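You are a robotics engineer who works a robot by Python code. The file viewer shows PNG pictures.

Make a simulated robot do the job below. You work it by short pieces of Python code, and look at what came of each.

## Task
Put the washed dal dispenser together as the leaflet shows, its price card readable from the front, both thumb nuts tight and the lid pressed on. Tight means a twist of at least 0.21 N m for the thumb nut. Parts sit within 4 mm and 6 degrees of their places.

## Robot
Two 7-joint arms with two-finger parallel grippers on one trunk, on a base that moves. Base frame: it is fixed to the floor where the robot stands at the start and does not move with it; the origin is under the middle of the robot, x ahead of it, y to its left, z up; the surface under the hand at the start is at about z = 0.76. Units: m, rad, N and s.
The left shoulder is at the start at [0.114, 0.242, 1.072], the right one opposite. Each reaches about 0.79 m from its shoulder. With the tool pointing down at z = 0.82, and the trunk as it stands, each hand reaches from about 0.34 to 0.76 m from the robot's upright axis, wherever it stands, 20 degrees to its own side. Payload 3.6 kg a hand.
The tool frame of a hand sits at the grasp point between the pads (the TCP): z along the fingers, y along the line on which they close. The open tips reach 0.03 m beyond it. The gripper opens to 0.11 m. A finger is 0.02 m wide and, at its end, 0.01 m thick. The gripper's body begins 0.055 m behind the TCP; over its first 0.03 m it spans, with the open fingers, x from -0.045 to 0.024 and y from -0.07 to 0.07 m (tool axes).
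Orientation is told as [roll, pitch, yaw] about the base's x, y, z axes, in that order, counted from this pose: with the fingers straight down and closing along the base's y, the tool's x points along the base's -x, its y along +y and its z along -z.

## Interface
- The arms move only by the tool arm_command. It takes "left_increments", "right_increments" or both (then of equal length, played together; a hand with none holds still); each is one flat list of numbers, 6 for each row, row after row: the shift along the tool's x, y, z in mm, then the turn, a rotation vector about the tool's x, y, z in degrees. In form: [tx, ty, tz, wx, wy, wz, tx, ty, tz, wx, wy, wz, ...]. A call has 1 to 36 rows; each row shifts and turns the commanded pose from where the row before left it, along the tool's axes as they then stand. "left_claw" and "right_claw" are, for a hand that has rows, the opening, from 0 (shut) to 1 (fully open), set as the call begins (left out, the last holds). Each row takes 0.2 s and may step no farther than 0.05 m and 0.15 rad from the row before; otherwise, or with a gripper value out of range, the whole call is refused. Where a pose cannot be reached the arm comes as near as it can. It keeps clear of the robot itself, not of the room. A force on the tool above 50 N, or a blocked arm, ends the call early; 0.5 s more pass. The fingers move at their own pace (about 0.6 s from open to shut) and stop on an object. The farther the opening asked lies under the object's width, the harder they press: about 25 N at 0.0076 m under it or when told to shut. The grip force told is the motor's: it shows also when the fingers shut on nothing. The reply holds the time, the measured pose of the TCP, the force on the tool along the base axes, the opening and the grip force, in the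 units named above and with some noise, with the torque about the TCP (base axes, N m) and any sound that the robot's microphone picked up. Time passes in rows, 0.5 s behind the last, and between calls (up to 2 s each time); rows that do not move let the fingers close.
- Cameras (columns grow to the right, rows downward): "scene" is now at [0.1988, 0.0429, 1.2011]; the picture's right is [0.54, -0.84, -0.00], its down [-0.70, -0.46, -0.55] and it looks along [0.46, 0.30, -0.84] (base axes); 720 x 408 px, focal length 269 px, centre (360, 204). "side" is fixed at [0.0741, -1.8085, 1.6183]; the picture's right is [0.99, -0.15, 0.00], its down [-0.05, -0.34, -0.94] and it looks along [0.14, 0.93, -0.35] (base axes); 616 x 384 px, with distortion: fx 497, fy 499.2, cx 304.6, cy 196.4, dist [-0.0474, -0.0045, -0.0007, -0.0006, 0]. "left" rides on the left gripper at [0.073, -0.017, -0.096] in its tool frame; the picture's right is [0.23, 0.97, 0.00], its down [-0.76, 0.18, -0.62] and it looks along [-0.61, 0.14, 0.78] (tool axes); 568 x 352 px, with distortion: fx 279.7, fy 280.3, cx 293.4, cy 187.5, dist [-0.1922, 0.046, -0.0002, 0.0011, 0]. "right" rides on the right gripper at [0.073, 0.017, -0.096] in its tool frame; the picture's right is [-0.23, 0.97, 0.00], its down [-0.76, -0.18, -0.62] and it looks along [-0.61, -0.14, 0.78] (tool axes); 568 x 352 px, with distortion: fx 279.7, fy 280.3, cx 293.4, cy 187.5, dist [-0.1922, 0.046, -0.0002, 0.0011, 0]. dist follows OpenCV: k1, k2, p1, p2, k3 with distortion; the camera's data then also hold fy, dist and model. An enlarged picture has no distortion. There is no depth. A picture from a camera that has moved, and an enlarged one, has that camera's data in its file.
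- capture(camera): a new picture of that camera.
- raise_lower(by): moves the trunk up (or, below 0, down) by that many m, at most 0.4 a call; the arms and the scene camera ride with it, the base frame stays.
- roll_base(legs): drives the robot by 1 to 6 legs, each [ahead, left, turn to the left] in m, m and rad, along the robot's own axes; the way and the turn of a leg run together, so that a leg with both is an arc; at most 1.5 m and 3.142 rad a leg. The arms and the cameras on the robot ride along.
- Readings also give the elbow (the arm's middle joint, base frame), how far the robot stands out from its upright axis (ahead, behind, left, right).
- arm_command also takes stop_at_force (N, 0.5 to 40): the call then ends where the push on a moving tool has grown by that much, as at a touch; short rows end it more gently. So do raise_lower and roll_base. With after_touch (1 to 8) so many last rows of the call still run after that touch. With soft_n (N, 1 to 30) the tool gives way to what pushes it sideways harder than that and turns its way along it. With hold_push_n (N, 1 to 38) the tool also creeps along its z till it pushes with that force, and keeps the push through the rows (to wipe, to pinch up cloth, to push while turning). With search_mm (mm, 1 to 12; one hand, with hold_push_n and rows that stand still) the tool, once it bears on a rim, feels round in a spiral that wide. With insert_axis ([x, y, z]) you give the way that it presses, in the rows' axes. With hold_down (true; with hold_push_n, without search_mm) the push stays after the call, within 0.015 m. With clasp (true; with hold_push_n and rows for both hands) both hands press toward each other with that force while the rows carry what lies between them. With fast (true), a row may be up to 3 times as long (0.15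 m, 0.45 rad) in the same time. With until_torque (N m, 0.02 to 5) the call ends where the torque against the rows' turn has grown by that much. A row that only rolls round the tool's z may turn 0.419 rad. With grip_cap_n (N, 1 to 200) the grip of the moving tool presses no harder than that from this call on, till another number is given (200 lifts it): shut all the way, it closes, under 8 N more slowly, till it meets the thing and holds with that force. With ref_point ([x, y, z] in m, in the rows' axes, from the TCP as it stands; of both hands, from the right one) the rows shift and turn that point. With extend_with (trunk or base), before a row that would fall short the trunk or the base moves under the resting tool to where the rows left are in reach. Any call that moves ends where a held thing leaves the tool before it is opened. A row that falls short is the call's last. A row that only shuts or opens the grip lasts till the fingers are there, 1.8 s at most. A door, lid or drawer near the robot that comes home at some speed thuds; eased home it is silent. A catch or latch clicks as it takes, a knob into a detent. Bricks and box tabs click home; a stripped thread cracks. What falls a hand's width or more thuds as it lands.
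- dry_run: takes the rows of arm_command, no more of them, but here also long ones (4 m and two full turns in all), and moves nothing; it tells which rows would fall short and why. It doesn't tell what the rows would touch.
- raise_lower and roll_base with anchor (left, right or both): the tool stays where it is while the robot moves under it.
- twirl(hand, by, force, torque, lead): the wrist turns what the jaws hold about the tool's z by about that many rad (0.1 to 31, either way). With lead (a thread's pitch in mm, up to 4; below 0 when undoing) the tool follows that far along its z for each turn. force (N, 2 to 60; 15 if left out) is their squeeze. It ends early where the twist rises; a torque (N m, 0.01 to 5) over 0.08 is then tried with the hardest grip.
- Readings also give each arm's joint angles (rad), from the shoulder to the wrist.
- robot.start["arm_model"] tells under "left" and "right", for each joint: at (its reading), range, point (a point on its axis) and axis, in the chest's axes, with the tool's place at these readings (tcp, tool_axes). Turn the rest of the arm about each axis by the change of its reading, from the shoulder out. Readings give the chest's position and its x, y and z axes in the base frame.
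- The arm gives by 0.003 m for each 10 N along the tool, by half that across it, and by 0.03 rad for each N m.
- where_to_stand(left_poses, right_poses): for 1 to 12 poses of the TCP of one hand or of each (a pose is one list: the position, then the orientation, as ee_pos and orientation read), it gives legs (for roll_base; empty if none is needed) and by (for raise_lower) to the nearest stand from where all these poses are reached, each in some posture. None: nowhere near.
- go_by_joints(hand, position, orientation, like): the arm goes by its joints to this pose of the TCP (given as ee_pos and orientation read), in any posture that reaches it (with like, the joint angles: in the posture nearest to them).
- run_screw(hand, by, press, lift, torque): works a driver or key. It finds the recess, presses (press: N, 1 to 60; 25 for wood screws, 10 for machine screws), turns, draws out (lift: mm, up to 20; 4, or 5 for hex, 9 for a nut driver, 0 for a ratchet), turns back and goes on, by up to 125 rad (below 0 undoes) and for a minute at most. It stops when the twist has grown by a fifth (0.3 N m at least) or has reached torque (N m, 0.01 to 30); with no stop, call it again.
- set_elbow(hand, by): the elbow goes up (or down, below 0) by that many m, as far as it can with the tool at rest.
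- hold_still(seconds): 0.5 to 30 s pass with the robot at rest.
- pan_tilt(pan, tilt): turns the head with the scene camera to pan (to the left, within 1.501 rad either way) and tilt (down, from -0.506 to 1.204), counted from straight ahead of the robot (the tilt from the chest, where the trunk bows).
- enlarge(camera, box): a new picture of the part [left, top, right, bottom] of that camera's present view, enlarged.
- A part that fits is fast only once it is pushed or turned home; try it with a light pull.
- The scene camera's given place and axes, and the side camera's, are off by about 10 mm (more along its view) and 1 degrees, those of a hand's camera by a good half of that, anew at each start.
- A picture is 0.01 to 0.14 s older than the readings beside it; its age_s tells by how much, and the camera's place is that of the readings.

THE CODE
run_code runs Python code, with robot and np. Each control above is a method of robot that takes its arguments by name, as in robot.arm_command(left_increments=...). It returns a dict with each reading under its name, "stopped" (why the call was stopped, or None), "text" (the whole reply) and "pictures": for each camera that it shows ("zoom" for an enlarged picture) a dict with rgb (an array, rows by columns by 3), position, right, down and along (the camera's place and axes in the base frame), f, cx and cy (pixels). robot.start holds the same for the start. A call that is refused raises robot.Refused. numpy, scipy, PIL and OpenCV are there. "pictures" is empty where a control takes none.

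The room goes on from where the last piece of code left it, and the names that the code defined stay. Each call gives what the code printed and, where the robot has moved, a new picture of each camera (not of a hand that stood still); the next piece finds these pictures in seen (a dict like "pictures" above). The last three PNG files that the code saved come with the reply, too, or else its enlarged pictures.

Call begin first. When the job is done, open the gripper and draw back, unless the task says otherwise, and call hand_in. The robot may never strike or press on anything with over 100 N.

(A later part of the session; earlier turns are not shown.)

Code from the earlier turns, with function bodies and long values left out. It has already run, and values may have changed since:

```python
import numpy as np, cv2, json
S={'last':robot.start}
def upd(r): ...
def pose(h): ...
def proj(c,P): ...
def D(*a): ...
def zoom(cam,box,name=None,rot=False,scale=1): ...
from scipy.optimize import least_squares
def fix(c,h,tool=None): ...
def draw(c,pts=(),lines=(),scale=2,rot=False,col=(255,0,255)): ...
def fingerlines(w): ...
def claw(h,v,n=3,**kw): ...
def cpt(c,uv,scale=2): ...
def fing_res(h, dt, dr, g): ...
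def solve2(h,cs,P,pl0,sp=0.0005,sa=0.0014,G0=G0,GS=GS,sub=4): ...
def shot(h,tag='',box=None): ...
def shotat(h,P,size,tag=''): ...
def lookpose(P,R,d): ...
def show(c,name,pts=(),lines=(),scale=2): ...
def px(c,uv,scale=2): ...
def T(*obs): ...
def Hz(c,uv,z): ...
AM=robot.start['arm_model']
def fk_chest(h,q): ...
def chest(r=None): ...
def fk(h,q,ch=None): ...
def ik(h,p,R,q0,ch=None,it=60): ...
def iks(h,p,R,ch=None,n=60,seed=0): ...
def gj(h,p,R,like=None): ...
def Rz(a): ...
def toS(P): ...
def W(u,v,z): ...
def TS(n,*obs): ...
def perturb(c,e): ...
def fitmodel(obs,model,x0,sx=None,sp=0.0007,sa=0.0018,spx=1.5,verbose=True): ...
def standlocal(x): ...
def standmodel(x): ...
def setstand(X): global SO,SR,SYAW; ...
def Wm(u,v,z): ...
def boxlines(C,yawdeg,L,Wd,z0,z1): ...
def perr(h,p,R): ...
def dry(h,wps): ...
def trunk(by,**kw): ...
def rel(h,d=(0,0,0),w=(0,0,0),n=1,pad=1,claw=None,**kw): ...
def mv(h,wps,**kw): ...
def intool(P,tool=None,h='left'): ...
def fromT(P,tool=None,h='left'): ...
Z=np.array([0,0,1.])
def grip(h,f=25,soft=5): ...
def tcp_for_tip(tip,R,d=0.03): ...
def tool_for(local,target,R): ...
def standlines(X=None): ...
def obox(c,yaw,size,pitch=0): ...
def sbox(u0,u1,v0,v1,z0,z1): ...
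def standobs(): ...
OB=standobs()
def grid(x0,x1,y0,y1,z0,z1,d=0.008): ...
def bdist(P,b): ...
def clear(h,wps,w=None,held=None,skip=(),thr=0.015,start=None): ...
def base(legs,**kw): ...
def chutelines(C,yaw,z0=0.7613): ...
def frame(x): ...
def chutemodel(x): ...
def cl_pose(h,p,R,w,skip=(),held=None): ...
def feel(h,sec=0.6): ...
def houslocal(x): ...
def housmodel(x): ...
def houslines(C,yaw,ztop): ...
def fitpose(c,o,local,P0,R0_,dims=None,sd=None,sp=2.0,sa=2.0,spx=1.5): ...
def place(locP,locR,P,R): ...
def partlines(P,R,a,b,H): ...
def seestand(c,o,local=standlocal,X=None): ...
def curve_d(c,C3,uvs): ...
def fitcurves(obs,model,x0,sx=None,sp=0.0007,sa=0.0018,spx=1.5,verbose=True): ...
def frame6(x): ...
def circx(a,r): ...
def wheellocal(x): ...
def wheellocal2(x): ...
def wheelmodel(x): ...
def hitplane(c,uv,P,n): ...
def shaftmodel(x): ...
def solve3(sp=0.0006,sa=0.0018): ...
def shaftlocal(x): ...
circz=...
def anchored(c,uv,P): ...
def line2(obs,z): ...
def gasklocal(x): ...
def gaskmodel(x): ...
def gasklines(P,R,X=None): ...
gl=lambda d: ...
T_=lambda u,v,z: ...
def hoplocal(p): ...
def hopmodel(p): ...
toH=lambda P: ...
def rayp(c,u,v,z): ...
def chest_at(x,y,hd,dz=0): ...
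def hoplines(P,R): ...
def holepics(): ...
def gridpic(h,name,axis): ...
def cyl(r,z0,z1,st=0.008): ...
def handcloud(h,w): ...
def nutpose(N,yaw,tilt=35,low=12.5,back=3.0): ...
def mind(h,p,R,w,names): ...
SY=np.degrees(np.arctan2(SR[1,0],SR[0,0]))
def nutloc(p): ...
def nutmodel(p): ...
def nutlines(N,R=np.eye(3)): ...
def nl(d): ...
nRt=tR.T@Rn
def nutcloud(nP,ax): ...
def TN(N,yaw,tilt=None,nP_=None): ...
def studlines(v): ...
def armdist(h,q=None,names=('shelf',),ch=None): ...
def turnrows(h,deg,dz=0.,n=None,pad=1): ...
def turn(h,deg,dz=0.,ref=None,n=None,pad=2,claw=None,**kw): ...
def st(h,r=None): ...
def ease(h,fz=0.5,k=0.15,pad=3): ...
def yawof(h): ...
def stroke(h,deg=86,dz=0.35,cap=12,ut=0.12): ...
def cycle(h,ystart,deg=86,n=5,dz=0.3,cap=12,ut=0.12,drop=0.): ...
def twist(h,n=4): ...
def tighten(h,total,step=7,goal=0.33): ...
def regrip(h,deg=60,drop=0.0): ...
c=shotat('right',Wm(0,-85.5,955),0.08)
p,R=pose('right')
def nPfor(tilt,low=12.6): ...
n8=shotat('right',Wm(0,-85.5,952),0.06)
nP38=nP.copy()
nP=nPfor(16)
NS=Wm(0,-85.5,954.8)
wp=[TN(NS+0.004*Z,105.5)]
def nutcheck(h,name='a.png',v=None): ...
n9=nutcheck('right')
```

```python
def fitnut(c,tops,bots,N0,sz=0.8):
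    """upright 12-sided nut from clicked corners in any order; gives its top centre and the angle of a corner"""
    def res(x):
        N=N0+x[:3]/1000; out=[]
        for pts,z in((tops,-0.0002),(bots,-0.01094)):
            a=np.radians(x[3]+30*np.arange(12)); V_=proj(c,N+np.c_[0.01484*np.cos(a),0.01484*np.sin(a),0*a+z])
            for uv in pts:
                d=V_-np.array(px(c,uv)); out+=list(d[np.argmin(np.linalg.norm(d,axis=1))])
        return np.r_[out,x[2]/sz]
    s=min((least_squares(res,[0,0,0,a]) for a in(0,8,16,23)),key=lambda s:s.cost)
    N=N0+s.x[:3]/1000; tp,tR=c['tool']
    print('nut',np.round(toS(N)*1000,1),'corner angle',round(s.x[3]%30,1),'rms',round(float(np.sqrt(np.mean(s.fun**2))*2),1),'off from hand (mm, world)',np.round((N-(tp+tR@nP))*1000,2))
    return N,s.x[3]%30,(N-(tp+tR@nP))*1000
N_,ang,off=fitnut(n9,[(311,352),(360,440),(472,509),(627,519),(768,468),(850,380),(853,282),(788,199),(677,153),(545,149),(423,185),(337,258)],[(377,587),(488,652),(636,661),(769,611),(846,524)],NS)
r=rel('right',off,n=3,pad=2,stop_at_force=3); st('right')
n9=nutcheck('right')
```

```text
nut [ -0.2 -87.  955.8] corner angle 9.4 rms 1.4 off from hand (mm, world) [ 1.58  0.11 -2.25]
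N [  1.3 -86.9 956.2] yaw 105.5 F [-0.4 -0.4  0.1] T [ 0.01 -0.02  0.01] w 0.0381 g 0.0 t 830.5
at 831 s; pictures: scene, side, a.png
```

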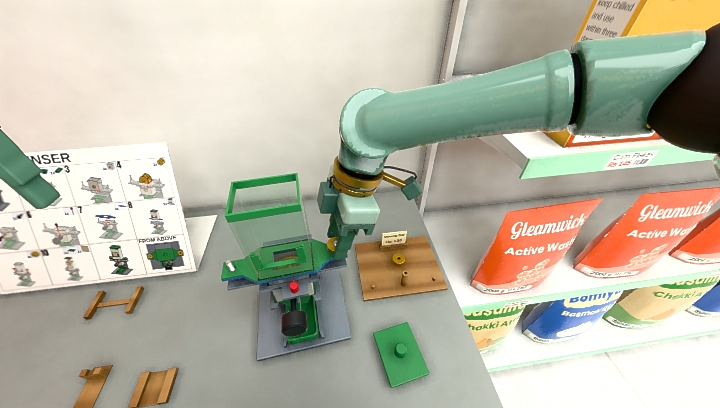

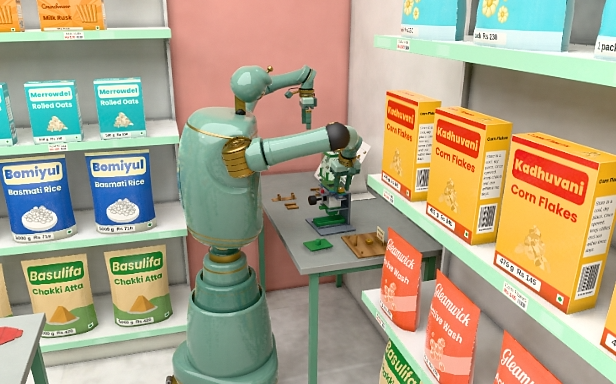

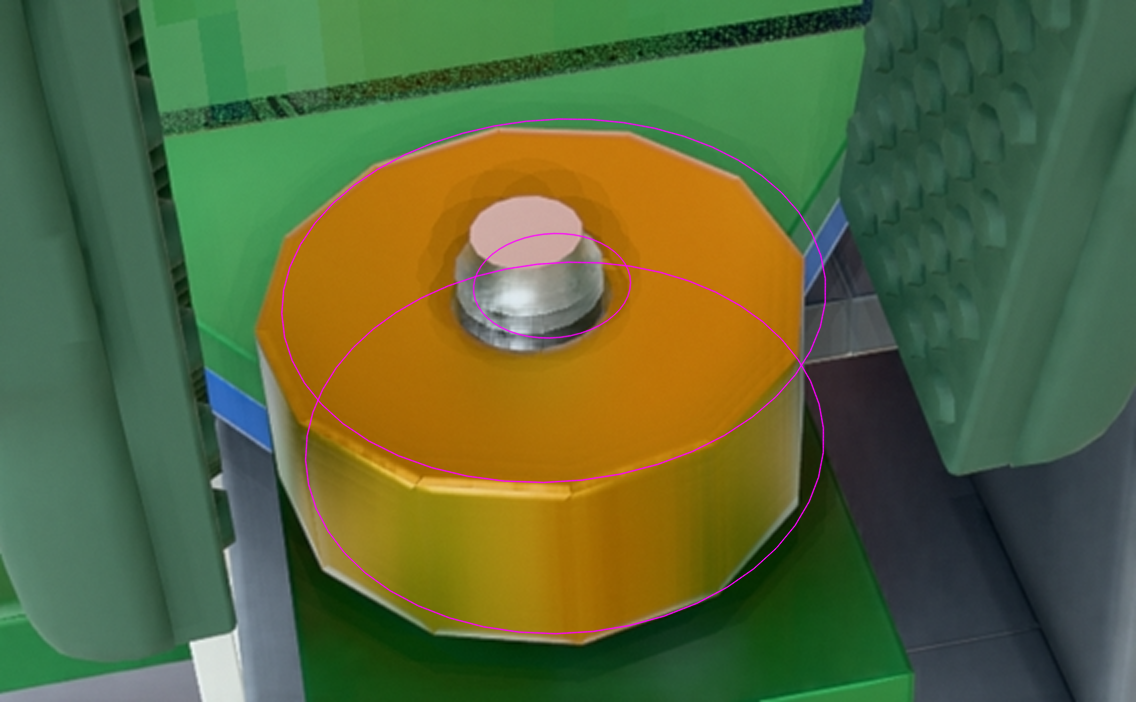

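```python
r=rel('right',1.0*np.array([-0.96,-0.27,0])-0.6*Z,n=2,pad=2,stop_at_force=3); st('right')
r=turn('right',107.5-yawof('right'),0,pad=1)
r=claw('right',0,n=3,grip_cap_n=12); r=claw('right',0,n=3,grip_cap_n=200); st('right'); print(twist('right'))
n10=nutcheck('right','b.png')
y0=yawof('right')
r=turn('right',-30,0.05,n=12,pad=1,stop_at_force=10,until_torque=0.2); st('right'); print(y0-yawof('right'),twist('right'))
n11=nutcheck('right')
```

```text
N [ -0.1 -85.7 955.3] yaw 105.5 F [-1.1 -0.7  0.3] T [-0.03 -0.   -0.01] w 0.0381 g 0.1 t 831.5  
N [ -0.6 -85.8 955.6] yaw 107.5 F [ 1.5 -0.4  2.5] T [0.   0.04 0.  ] w 0.0272 g 24.7 t 834.2  
(0.004726974143093306, array([ 2.2, -0.2,  1.6]))
N [ -1.1 -85.6 955.6] yaw 106.5 F [3.2 0.1 0.2] T [ 0.01  0.04 -0.17] w 0.0272 g 24.3 t 837.1 STOP stopped in row 2 (right hand): the torque grew by the amount asked; the commanded pose is  
1.0886198107485399 (-0.044935912180810104, array([ 1.9, -0.3,  0. ]))
at 839 s; pictures: scene, right, side, b.png, a.png
```

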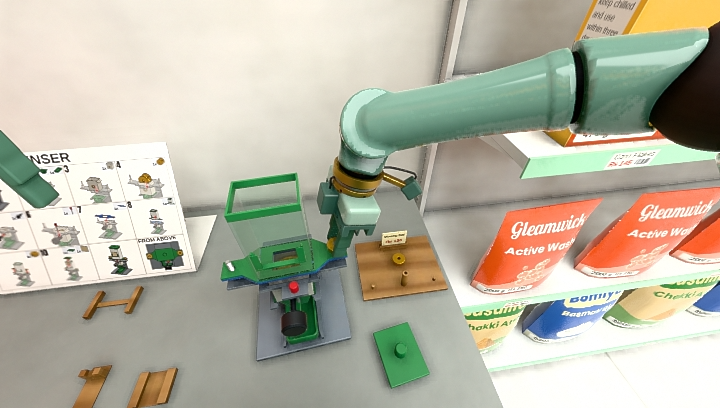

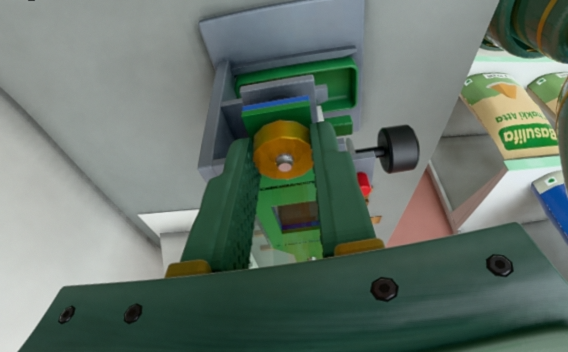

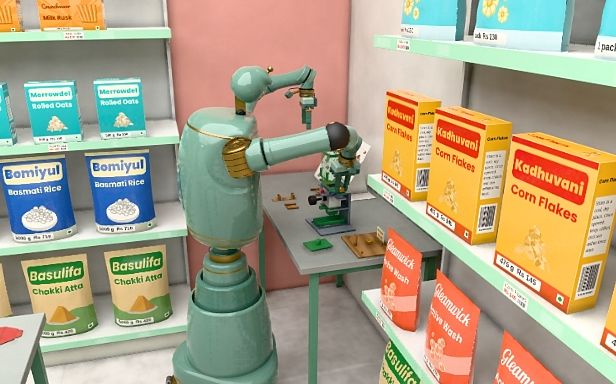

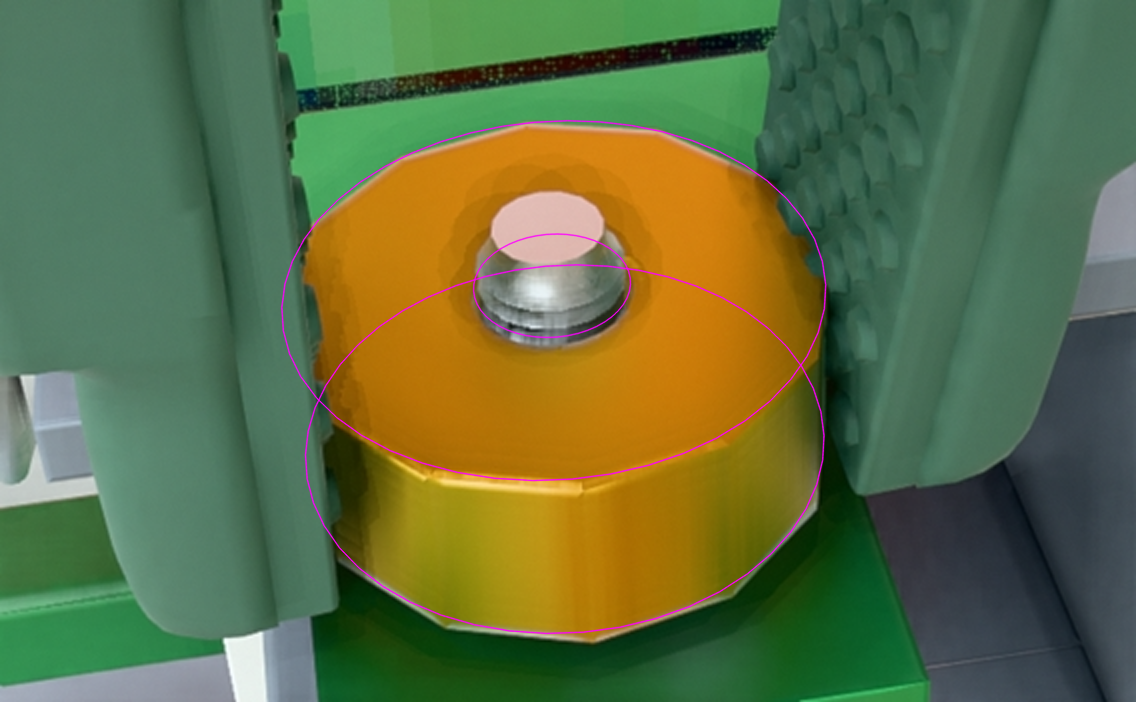

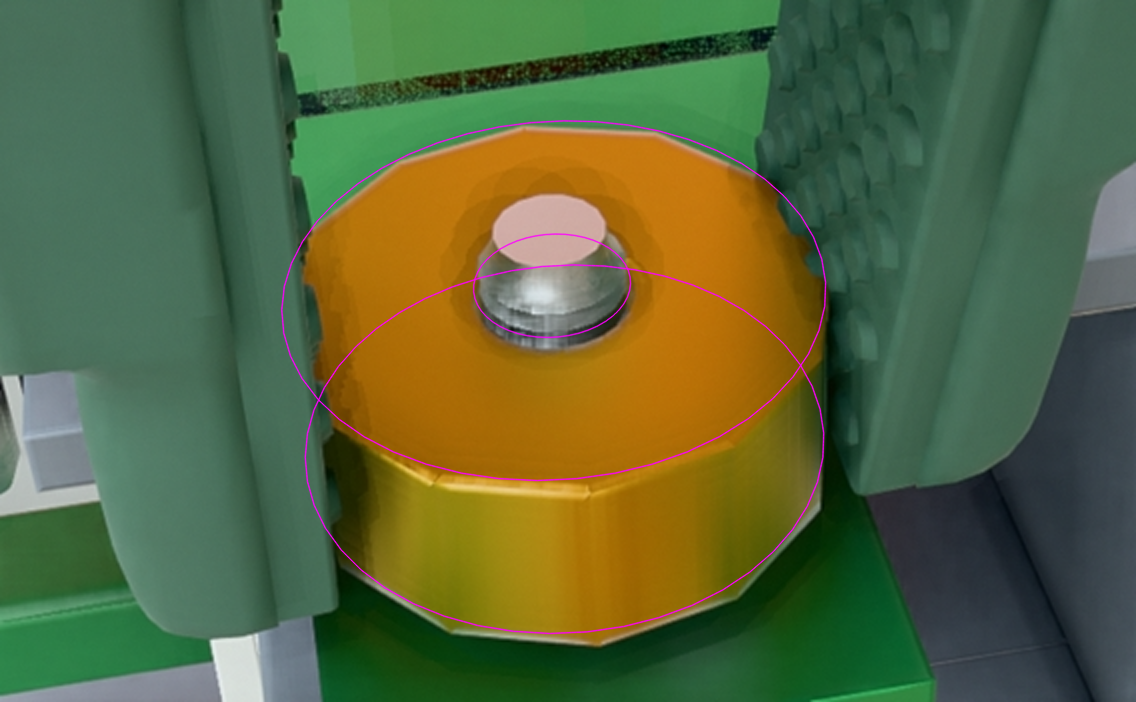

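```python
print(S['last']['stopped'], r['stopped'])
y0=yawof('right')
r=turn('right',-12,0.02,n=12,pad=0,stop_at_force=10,until_torque=0.32); st('right'); print(r['stopped']); print(y0-yawof('right'),[round(twist('right',1)[0],2) for i in range(4)])
n12=nutcheck('right')
```

```text
None stopped in row 2 (right hand): the torque grew by the amount asked; the commanded pose is now the measured one
N [ -1.1 -85.3 955.6] yaw 105.8 F [-1.6 -0.4  1.4] T [-0.02  0.   -0.07] w 0.0272 g 24.5 t 840.3 STOP stopped in row 3 (right hand): the torque grew by the amount asked; the commanded pose is  
stopped in row 3 (right hand): the torque grew by the amount asked; the commanded pose is now the measured one
0.9740282517223733 [-0.06, -0.0, -0.06, -0.04]
at 842 s; pictures: scene, side, a.png
```

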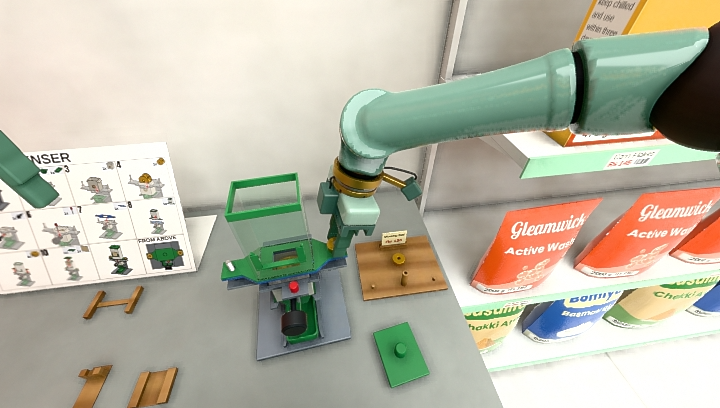

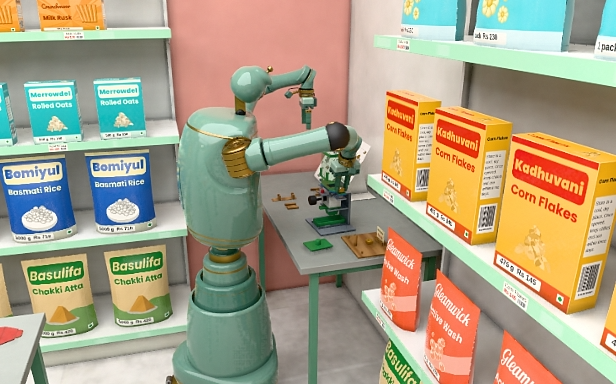

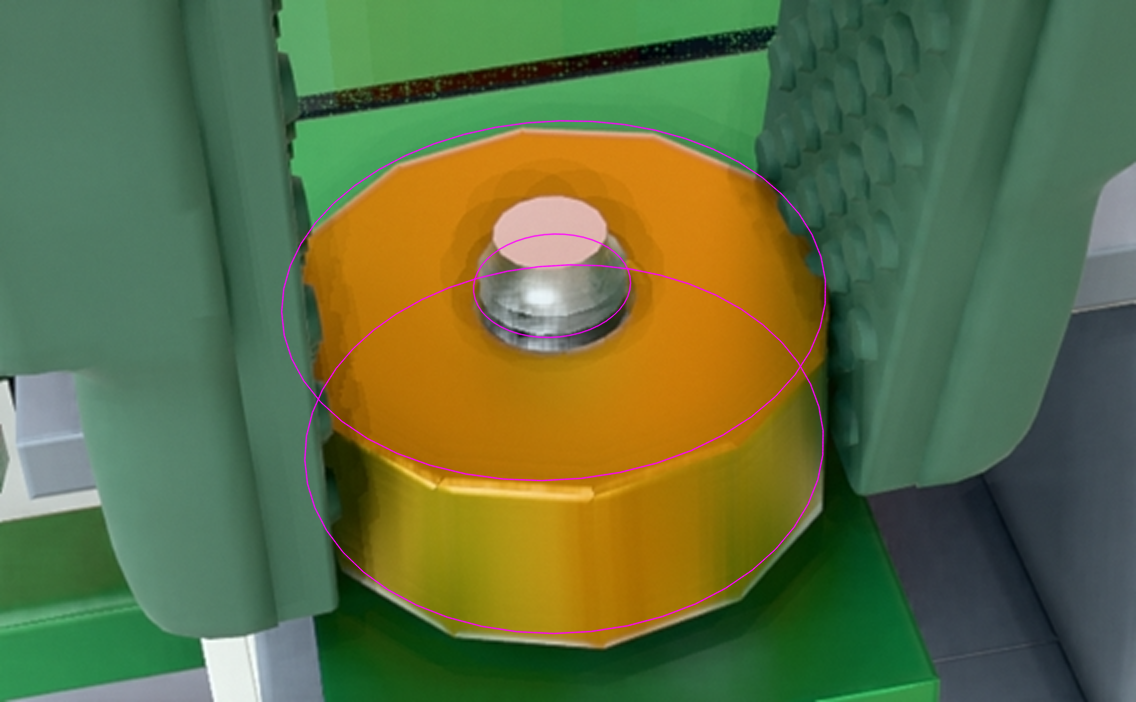

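```python
y0=yawof('right')
r=turn('right',-15,0.02,n=15,pad=0,stop_at_force=10,until_torque=0.44); st('right'); print(r['stopped']); print(y0-yawof('right'),[round(twist('right',1)[0],2) for i in range(4)])
n13=nutcheck('right')
```

```text
N [  0.6 -85.5 957. ] yaw 104.3 F [-1.7 -0.3  1.2] T [-0.03 -0.05 -0.06] w 0.0272 g 24.6 t 843.6 STOP stopped in row 4 (right hand): the torque grew by the amount asked; the commanded pose is  
stopped in row 4 (right hand): the torque grew by the amount asked; the commanded pose is now the measured one
1.6042818263663179 [-0.05, -0.07, -0.02, -0.03]
at 846 s; pictures: scene, side, a.png
```

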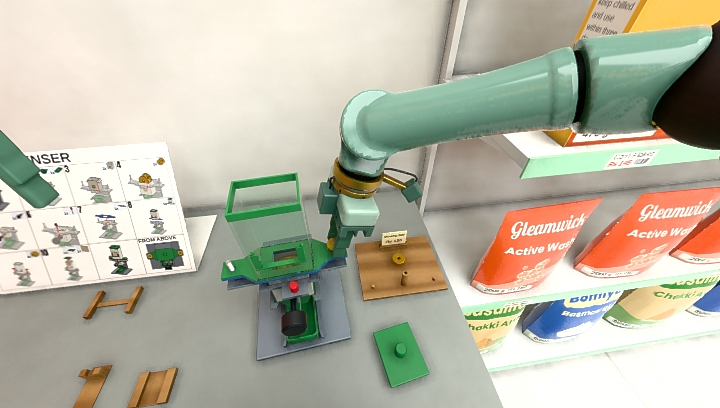

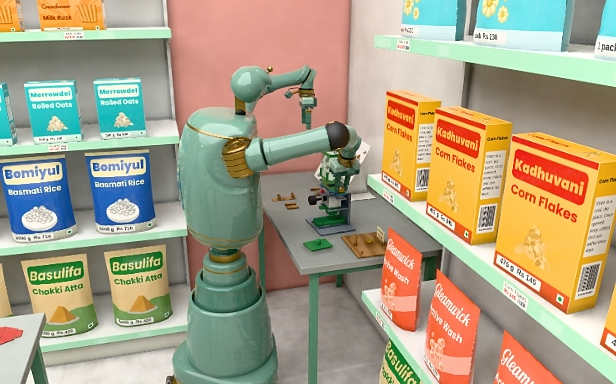

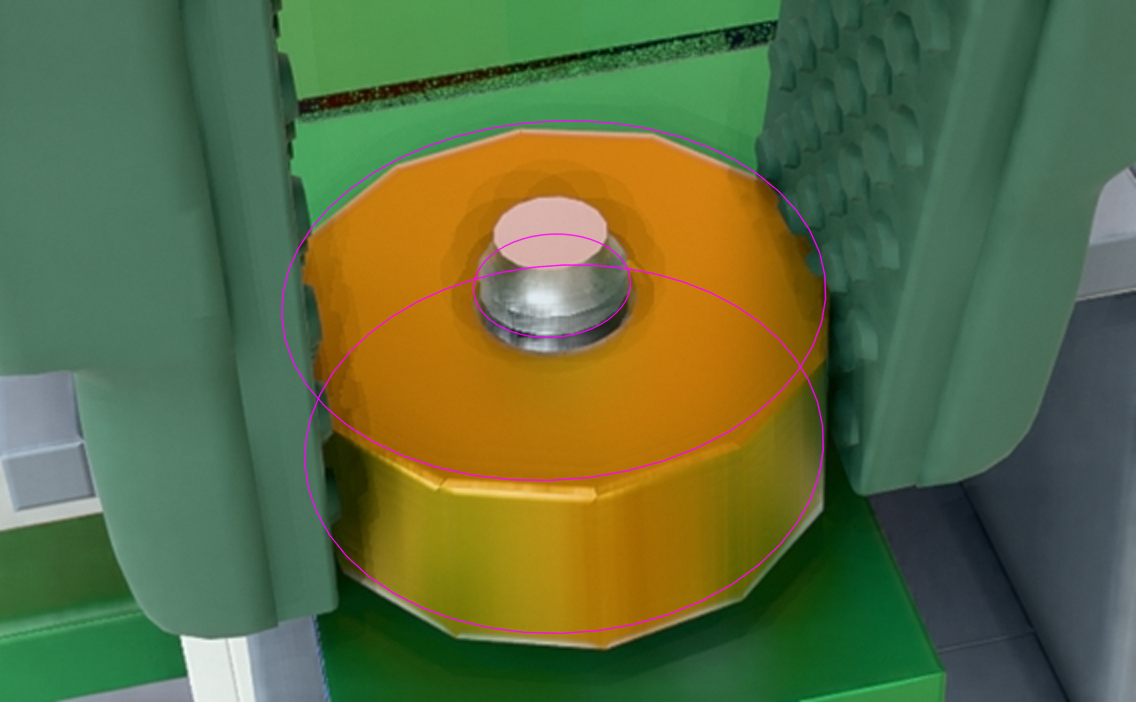

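```python
y0=yawof('right')
for i in range(3):
    r=turn('right',-1.5,0.0,n=2,pad=0); st('right'); print(round(y0-yawof('right'),1),[round(twist('right',1)[0],2) for i in range(4)],S['last']['right_grip_width'])
n14=nutcheck('right')
```

```text
N [  0.6 -85.4 957. ] yaw 103.5 F [-0.8 -0.4  0.4] T [ 0.02 -0.02  0.41] w 0.0272 g 24.6 t 846.3  
0.8 [0.29, 0.16, 0.16, 0.14] 0.0272
N [  0.7 -85.4 957. ] yaw 102.1 F [-0.8 -0.   0.7] T [-0.03 -0.02  0.41] w 0.0272 g 24.2 t 849.0  
2.2 [0.28, 0.17, 0.14, 0.14] 0.0272
N [  0.7 -85.4 957. ] yaw 101.0 F [-1.3 -0.9  0.4] T [-0.01 -0.07  0.43] w 0.0272 g 24.1 t 851.6  
3.4 [0.23, 0.16, 0.13, 0.11] 0.0272
at 854 s; pictures: scene, right, side, a.png
```

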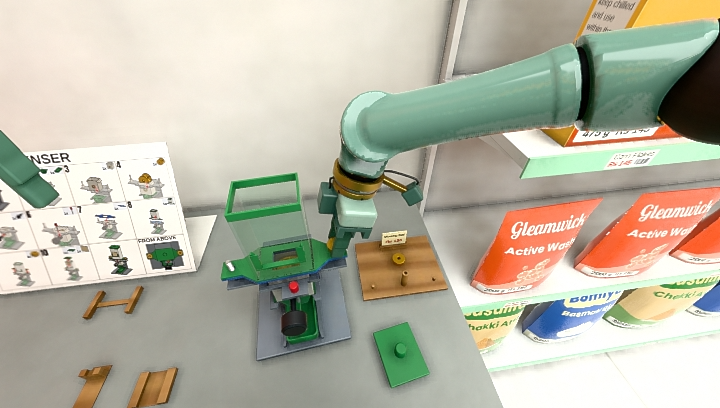

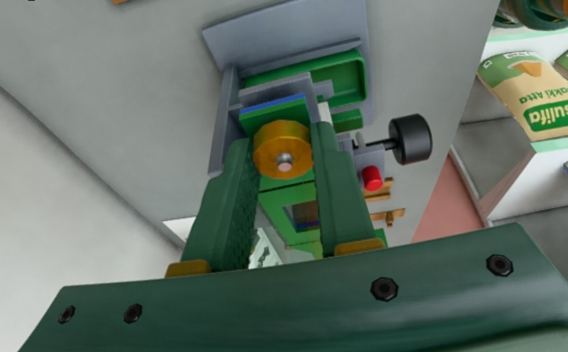

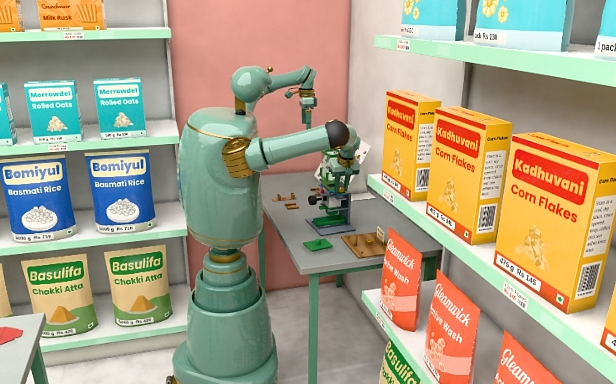

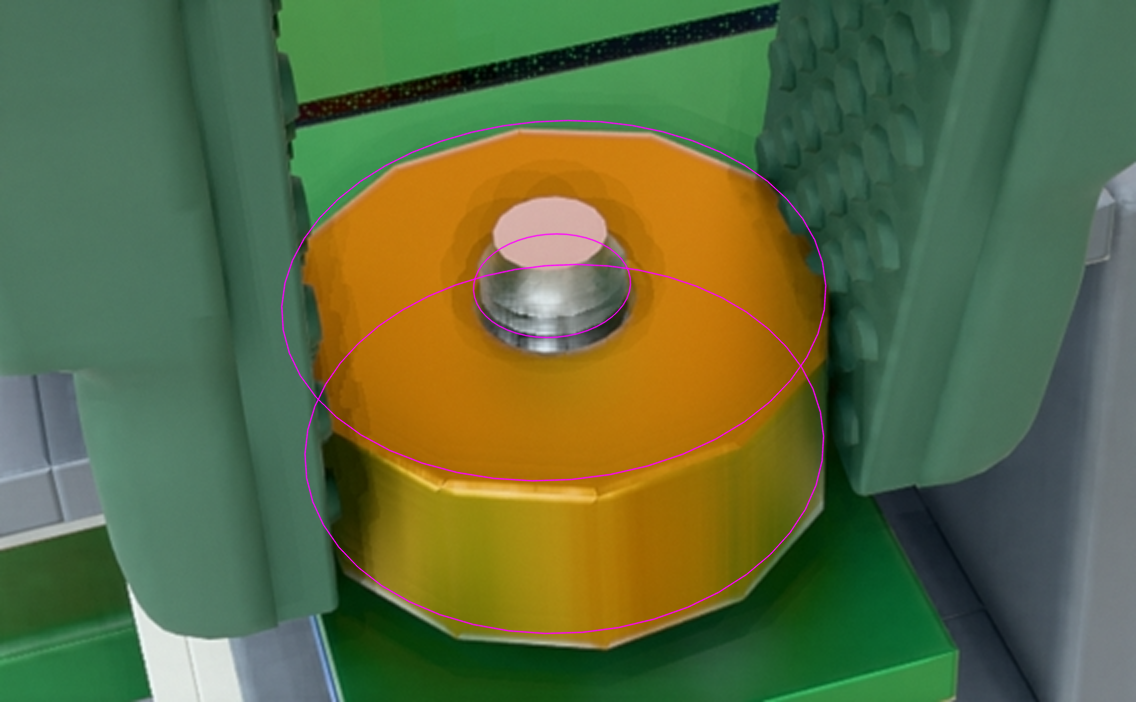

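```python
print([round(twist('right',4)[0],3) for i in range(4)])
y0=yawof('right')
for i in range(3):
    r=turn('right',-7,0.02,n=28,pad=0,stop_at_force=10); st('right'); print(round(y0-yawof('right'),1),[round(twist('right',2)[0],2) for i in range(4)],S['last']['right_grip_width'])
    if S['last']['right_grip_width']>0.0278: break
n15=nutcheck('right')
```

```text
[0.113, 0.117, 0.1, 0.134]
N [ -0.5 -85.5 954.9] yaw 93.7 F [2.3 0.6 1.9] T [-0.03  0.05  0.42] w 0.0272 g 24.6 t 867.7  
6.5 [0.19, 0.17, 0.11, 0.15] 0.0272
N [  0.  -85.  955.4] yaw 86.5 F [ 1.8 -1.3  0.5] T [-0.05 -0.15  0.33] w 0.0276 g 24.4 t 877.6  
13.7 [0.18, 0.14, 0.13, 0.16] 0.0276
N [  0.1 -85.3 957.4] yaw 79.8 F [-1.  -1.1  0.6] T [-0.02 -0.03  0.41] w 0.0277 g 25.1 t 887.5  
20.4 [0.2, 0.19, 0.14, 0.15] 0.0277
at 892 s; pictures: scene, right, side, a.png
```

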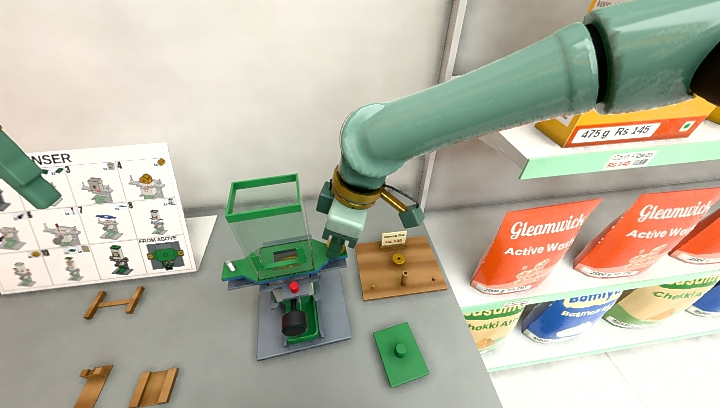

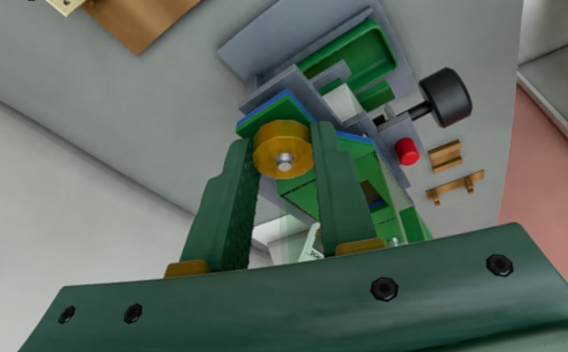

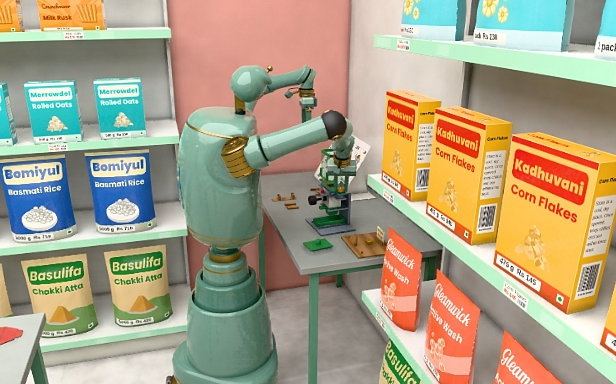

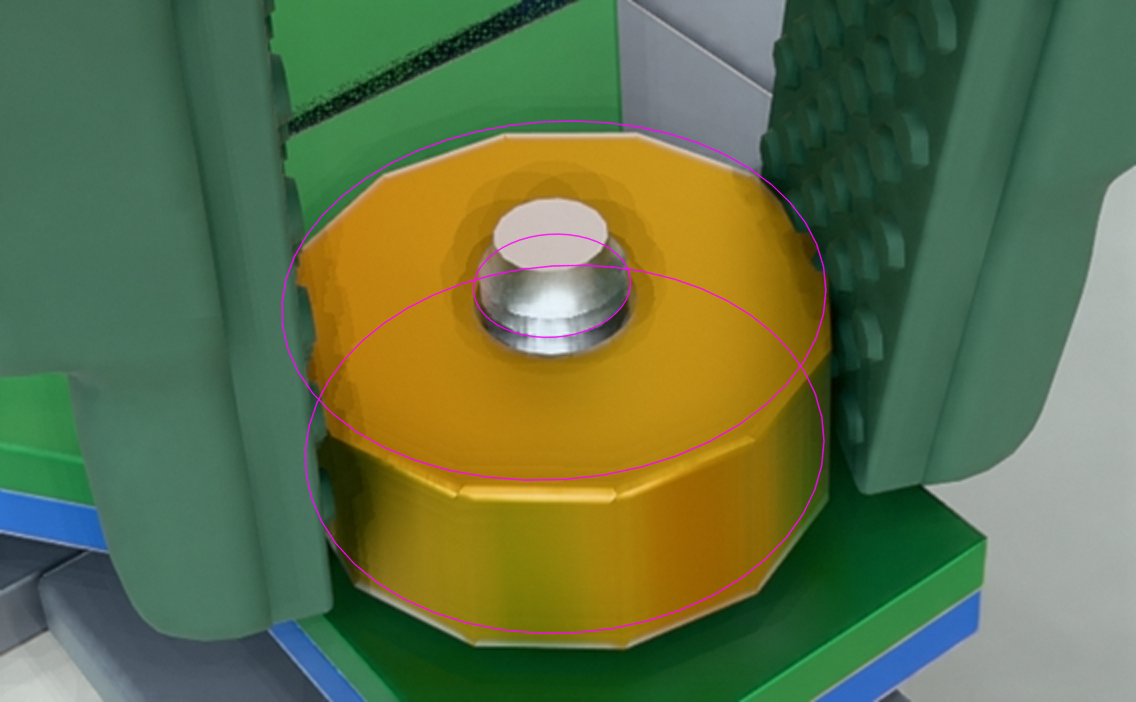

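```python
r=claw('right',0.36,n=3); st('right')
n16=nutcheck('right','a.png')
r=upd(robot.hold_still(seconds=10))
n17=nutcheck('right','b.png')
```

```text
N [ -0.3 -84.6 957.2] yaw 78.6 F [0.7 0.2 0.3] T [-0.   -0.02  0.03] w 0.0399 g 0.0 t 892.4
at 902 s; pictures: scene, right, side, a.png, b.png
```

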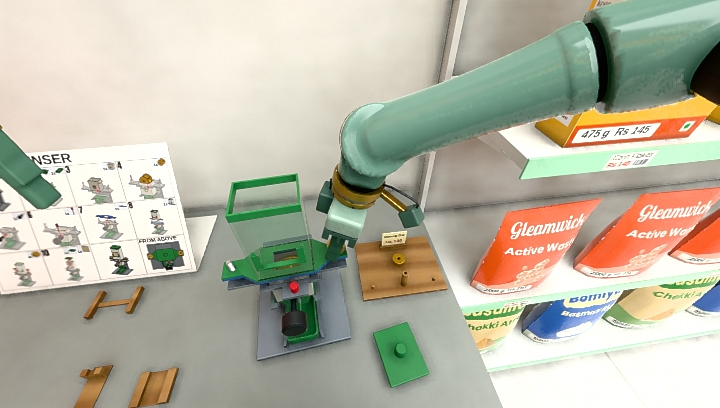

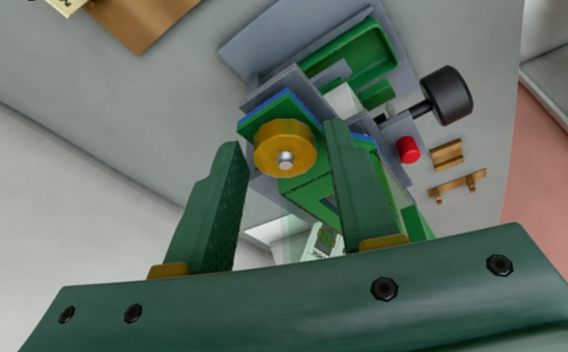

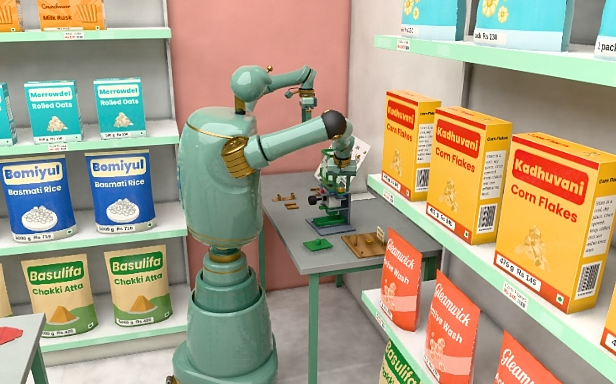

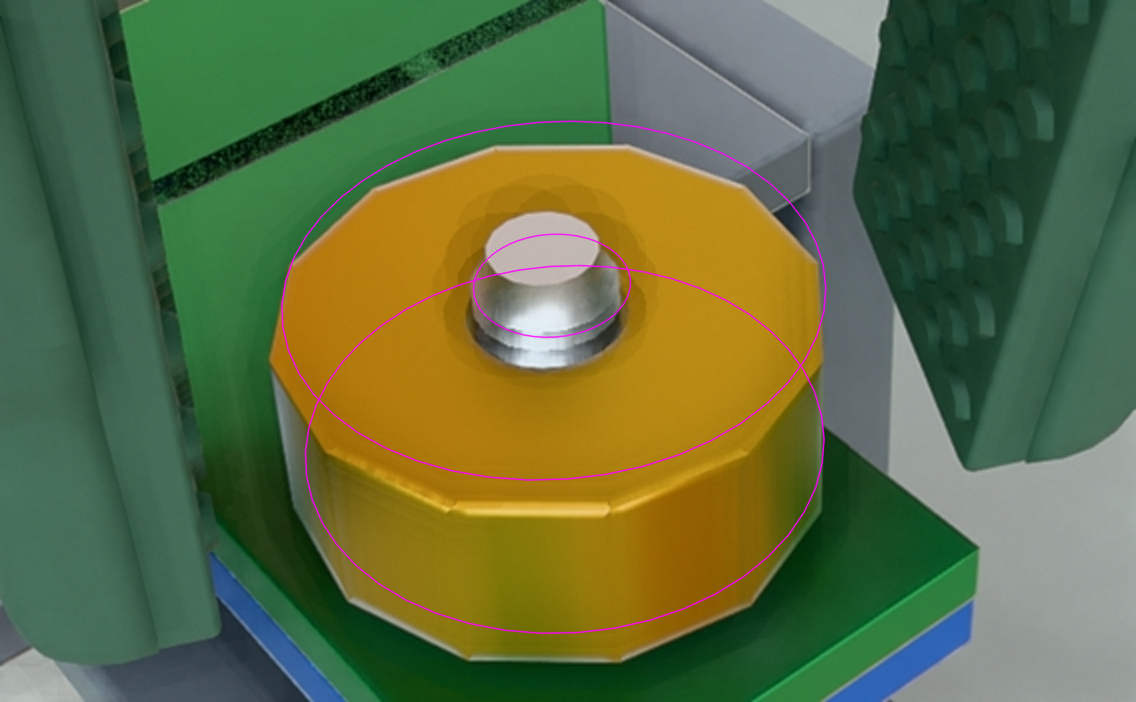

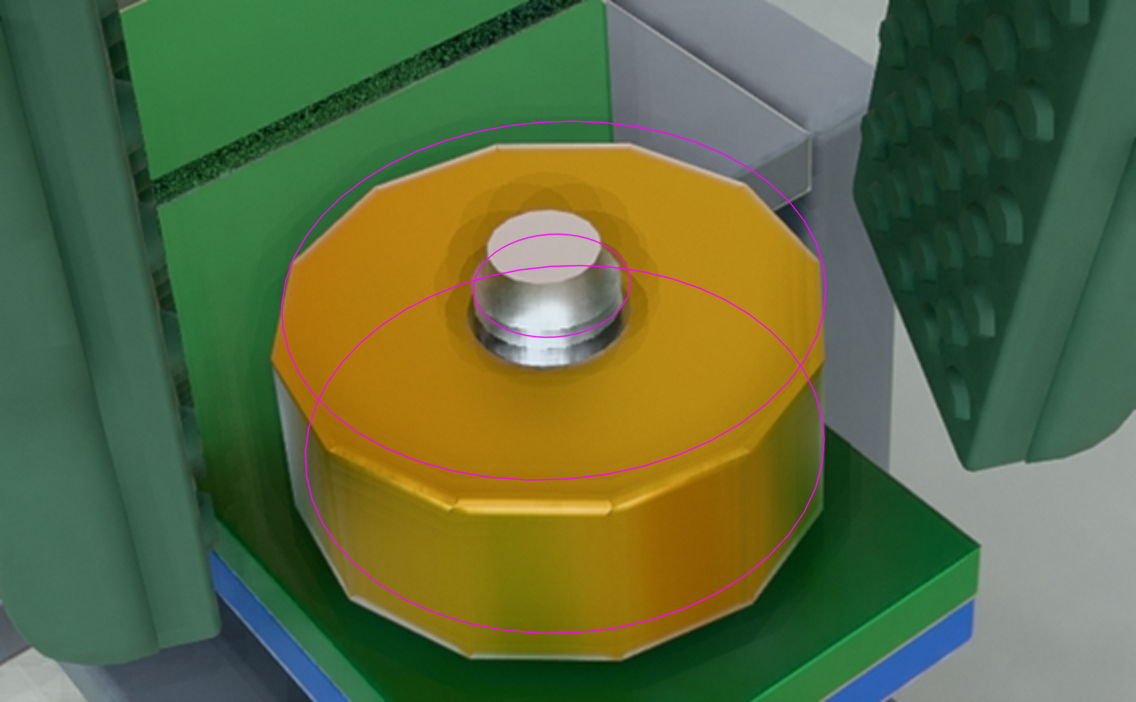

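```python
fitnut(n17,[(273,358),(329,447),(453,512),(612,512),(752,450),(825,360),(820,260),(747,184),(632,144),(497,145),(374,188),(293,262)],[(350,597),(471,657),(622,658),(753,602),(823,507)],NS)
OB['nutRs']=sbox(-15,15,-100.5,-70.5,940,956)
p,R=pose('right')
r=mv('right',[(p-0.035*R[:,2]+0.005*Z,R)],fine=0,stop_at_force=4)
TILT=40; nP=nP38.copy()
cp,cR=chest(); b0=np.array(S['last']['robot x, y, heading']); rg=np.array(AM['right']['range']); print(rg)
for by,hd in((0,0),(0.1,0),(0.1,15),(0.14,20)):
    c_=chest_at(0.0,by,hd)
    for a in(60,70):
        p,R=TN(Wm(0,85.5,985),SY-90+a)
        q,ok=ik('right',p,R,[2.0,0.3,-1.8,1.6,1.7,-1.6,2.2],c_)
        print(by,hd,a,ok,np.round(q,2),armdist('right',q,('hopper','knob'),c_),mind('right',*TN(Wm(0,85.5,961),SY-90+a),0.038,['hopper','holder']))
```

```text
nut [ -1.6 -85.9 957. ] corner angle 16.5 rms 1.7 off from hand (mm, world) [-0.84 -1.52 -0.1 ]
right pos [0.4959 0.0189 1.0144] ori [  0.1 -16.6  78.6] F [-0.4, -1.1, -0.1] T [-0.03, 0.01, -0.01] w 0.0399 g 0.1
   right joints allow a turn about the tool's z of: [3.316, -3.665] | stops so far: 1 t= 904.4
   err [-0.7  1.1 -0.2] [ 0.16 -0.09 -0.02] q [2.199, 0.208, -2.058, 1.716, 2.316, -1.025, 0.173]
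[[-1.1519  2.9671]
 [-0.4014  2.5656]
 [-2.5656  2.5656]
 [ 0.0349  2.5133]
 [-2.8623  2.8623]
 [-2.8623  2.8623]
 [-3.002   3.002 ]]
0 0 60 False [ 1.69 -0.4  -1.62  1.11  1.72 -2.25  2.73] {'hopper': -18, 'knob': 107} ('fing-hopper', 9)
0 0 70 False [ 1.74 -0.4  -1.67  1.24  1.65 -2.07  2.55] {'hopper': 6, 'knob': 106} ('fing-hopper', 9)
0.1 0 60 True [ 2.06 -0.3  -1.91  1.6   1.9  -1.86  2.8 ] {'hopper': 49, 'knob': 119} ('fing-hopper', 9)
0.1 0 70 True [ 2.04 -0.22 -1.89  1.71  1.76 -1.79  2.67] {'hopper': 46, 'knob': 118} ('fing-hopper', 9)
0.1 15 60 False [ 2.2  -0.07 -2.06  1.86  1.98 -1.79  3.  ] {'hopper': 49, 'knob': 119} ('fing-hopper', 9)
0.1 15 70 True [ 2.12  0.04 -1.98  1.96  1.84 -1.85  2.92] {'hopper': 46, 'knob': 118} ('fing-hopper', 9)
0.14 20 60 False [ 2.45 -0.03 -2.3   2.1   1.94 -1.45  3.  ] {'hopper': 49, 'knob': 119} ('fing-hopper', 9)
0.14 20 70 False [ 2.23  0.19 -2.11  2.19  1.81 -1.77  3.  ] {'hopper': 46, 'knob': 118} ('fing-hopper', 9)
at 904 s; pictures: scene, right, side
```

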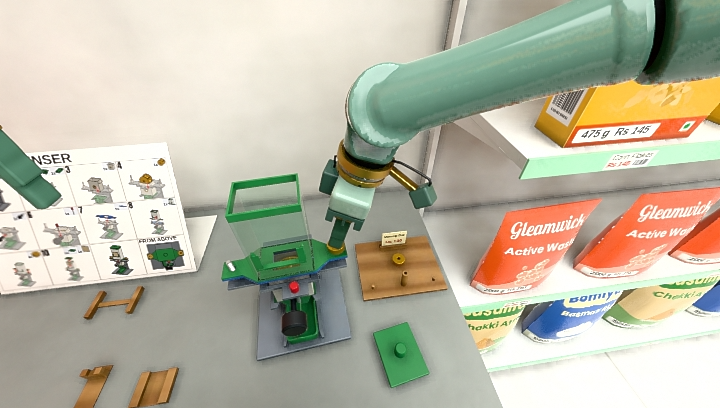

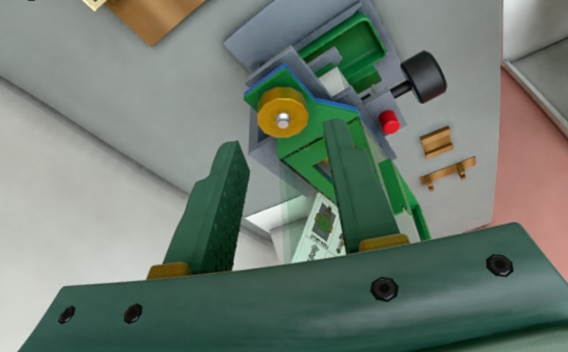

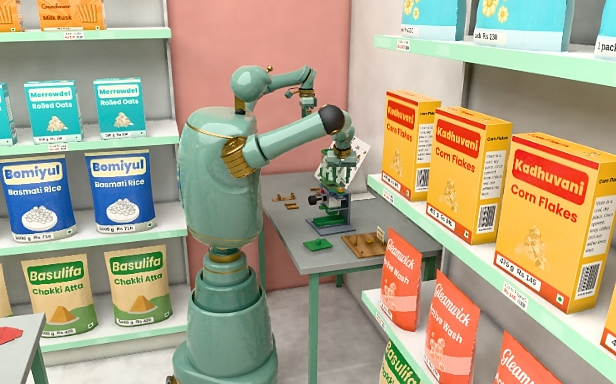

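```python
TILT=22; nP=nPfor(22,low=12.0); print(nP*1000)
nL=np.array([0.5913,-0.098,0.7845])
q,Q=TN(nL,12.5)
wp=[((0.50,-0.06,1.02),D(0,-20,60)),((0.54,-0.10,0.93),D(0,-22,20)),(q+0.03*Z,Q)]
print(dry('right',wp+[(q,Q)])); m=clear('right',wp,w=0.046,thr=0.03); clear('right',[(q,Q)],start=wp[-1],w=0.046,thr=0.02)
if m>0.009:
    r=mv('right',wp,claw=0.42,step=0.035)
    c=shotat('right',nL-0.004*Z,0.06); show(c,'a.png',lines=[circz(nL,0.0145)]); n18=c
```

```text
[-2.0603  0.     21.9303]
every row is in reach
True
close: {'fing-studR': (26, 0, 0.0), 'fing-hopper': (23, 0, 0.0), 'fing-nutRs': (28, 0, 0.0), 'body-hopper': (20, 0, 0.0), 'fing-nutL': (19, 2, 1.0)}
close: {'fing-nutL': (6, 0, 1.0), 'fing-board': (4, 0, 1.0), 'fing-table': (11, 0, 1.0)}
right pos [ 0.5819 -0.1001  0.836 ] ori [  0.1 -22.1  12.4] F [0.0, -0.1, -0.1] T [0.01, -0.03, -0.01] w 0.0458 g 0.1
   right joints allow a turn about the tool's z of: [1.396, -4.538] | stops so far: 1 t= 908.0
   err [0.5 0.1 1.9] [ 0.13 -0.09 -0.08] q [1.787, 0.353, -2.173, 1.618, 1.408, -0.962, 1.545]
at 908 s; pictures: scene, right, side, a.png
```

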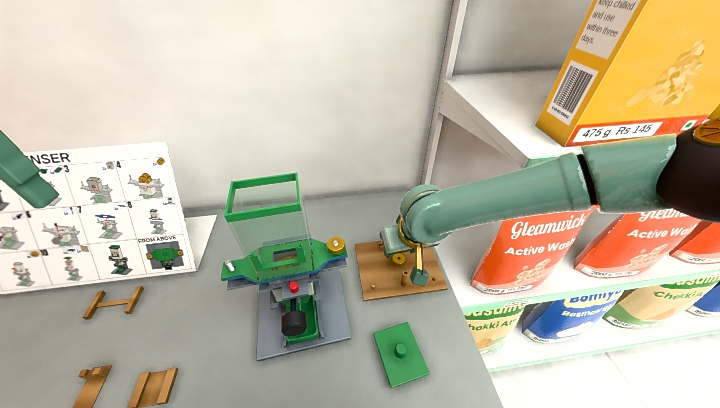

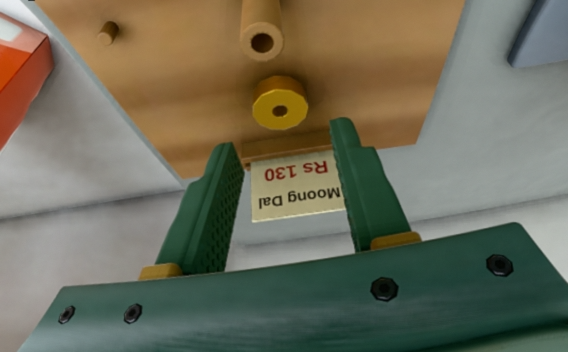

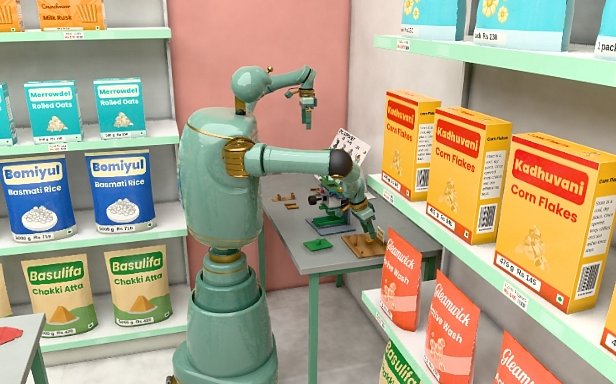

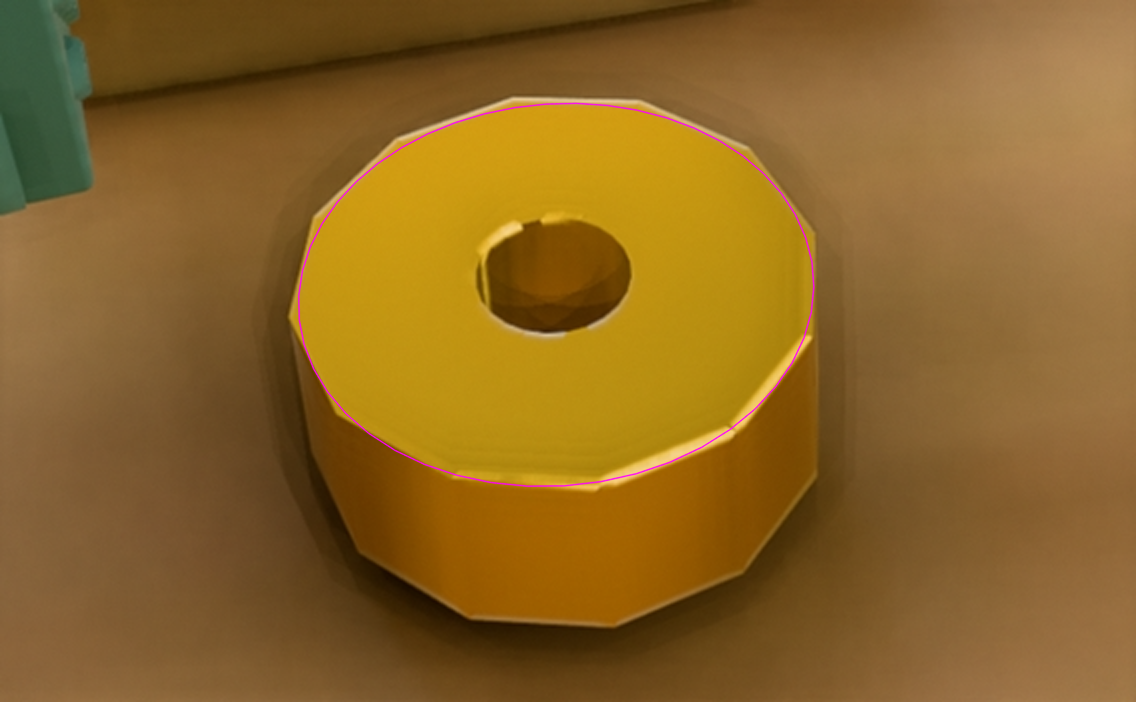

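```python
k1=shotat('right',(0.636,-0.09,0.80),0.11); show(k1,'b.png')
N_,ang,off=fitnut(n18,[(289,316),(337,413),(455,478),(600,489),(735,434),(814,338),(815,232),(750,146),(641,100),(513,97),(398,137),(314,215)],[(359,552),(471,618),(614,627),(744,572),(817,474)],nL)
r=rel('right',off,n=8,pad=2,stop_at_force=3); p,R=pose('right'); print((p+R@nP-N_)*1000, r['stopped'])
r=grip('right',25,5)
pgr,_=pose('right')
r=rel('right',45*Z,n=5,pad=2); print(feel('right'))
n19=nutcheck('right')
```

```text
nut [  59.  -233.4  786.4] corner angle 7.3 rms 1.5 off from hand (mm, world) [ -1.89  -0.22 -30.09]
[ 0.5995 -1.4228  0.3941] None
grip 0.0293 -> 0.0288 24.1 [-0.2, 0.2, -0.8] [-0.01, 0.01, 0.01]
[ 0.23  0.07 -0.49]
at 917 s; pictures: scene, right, side, b.png, a.png
```

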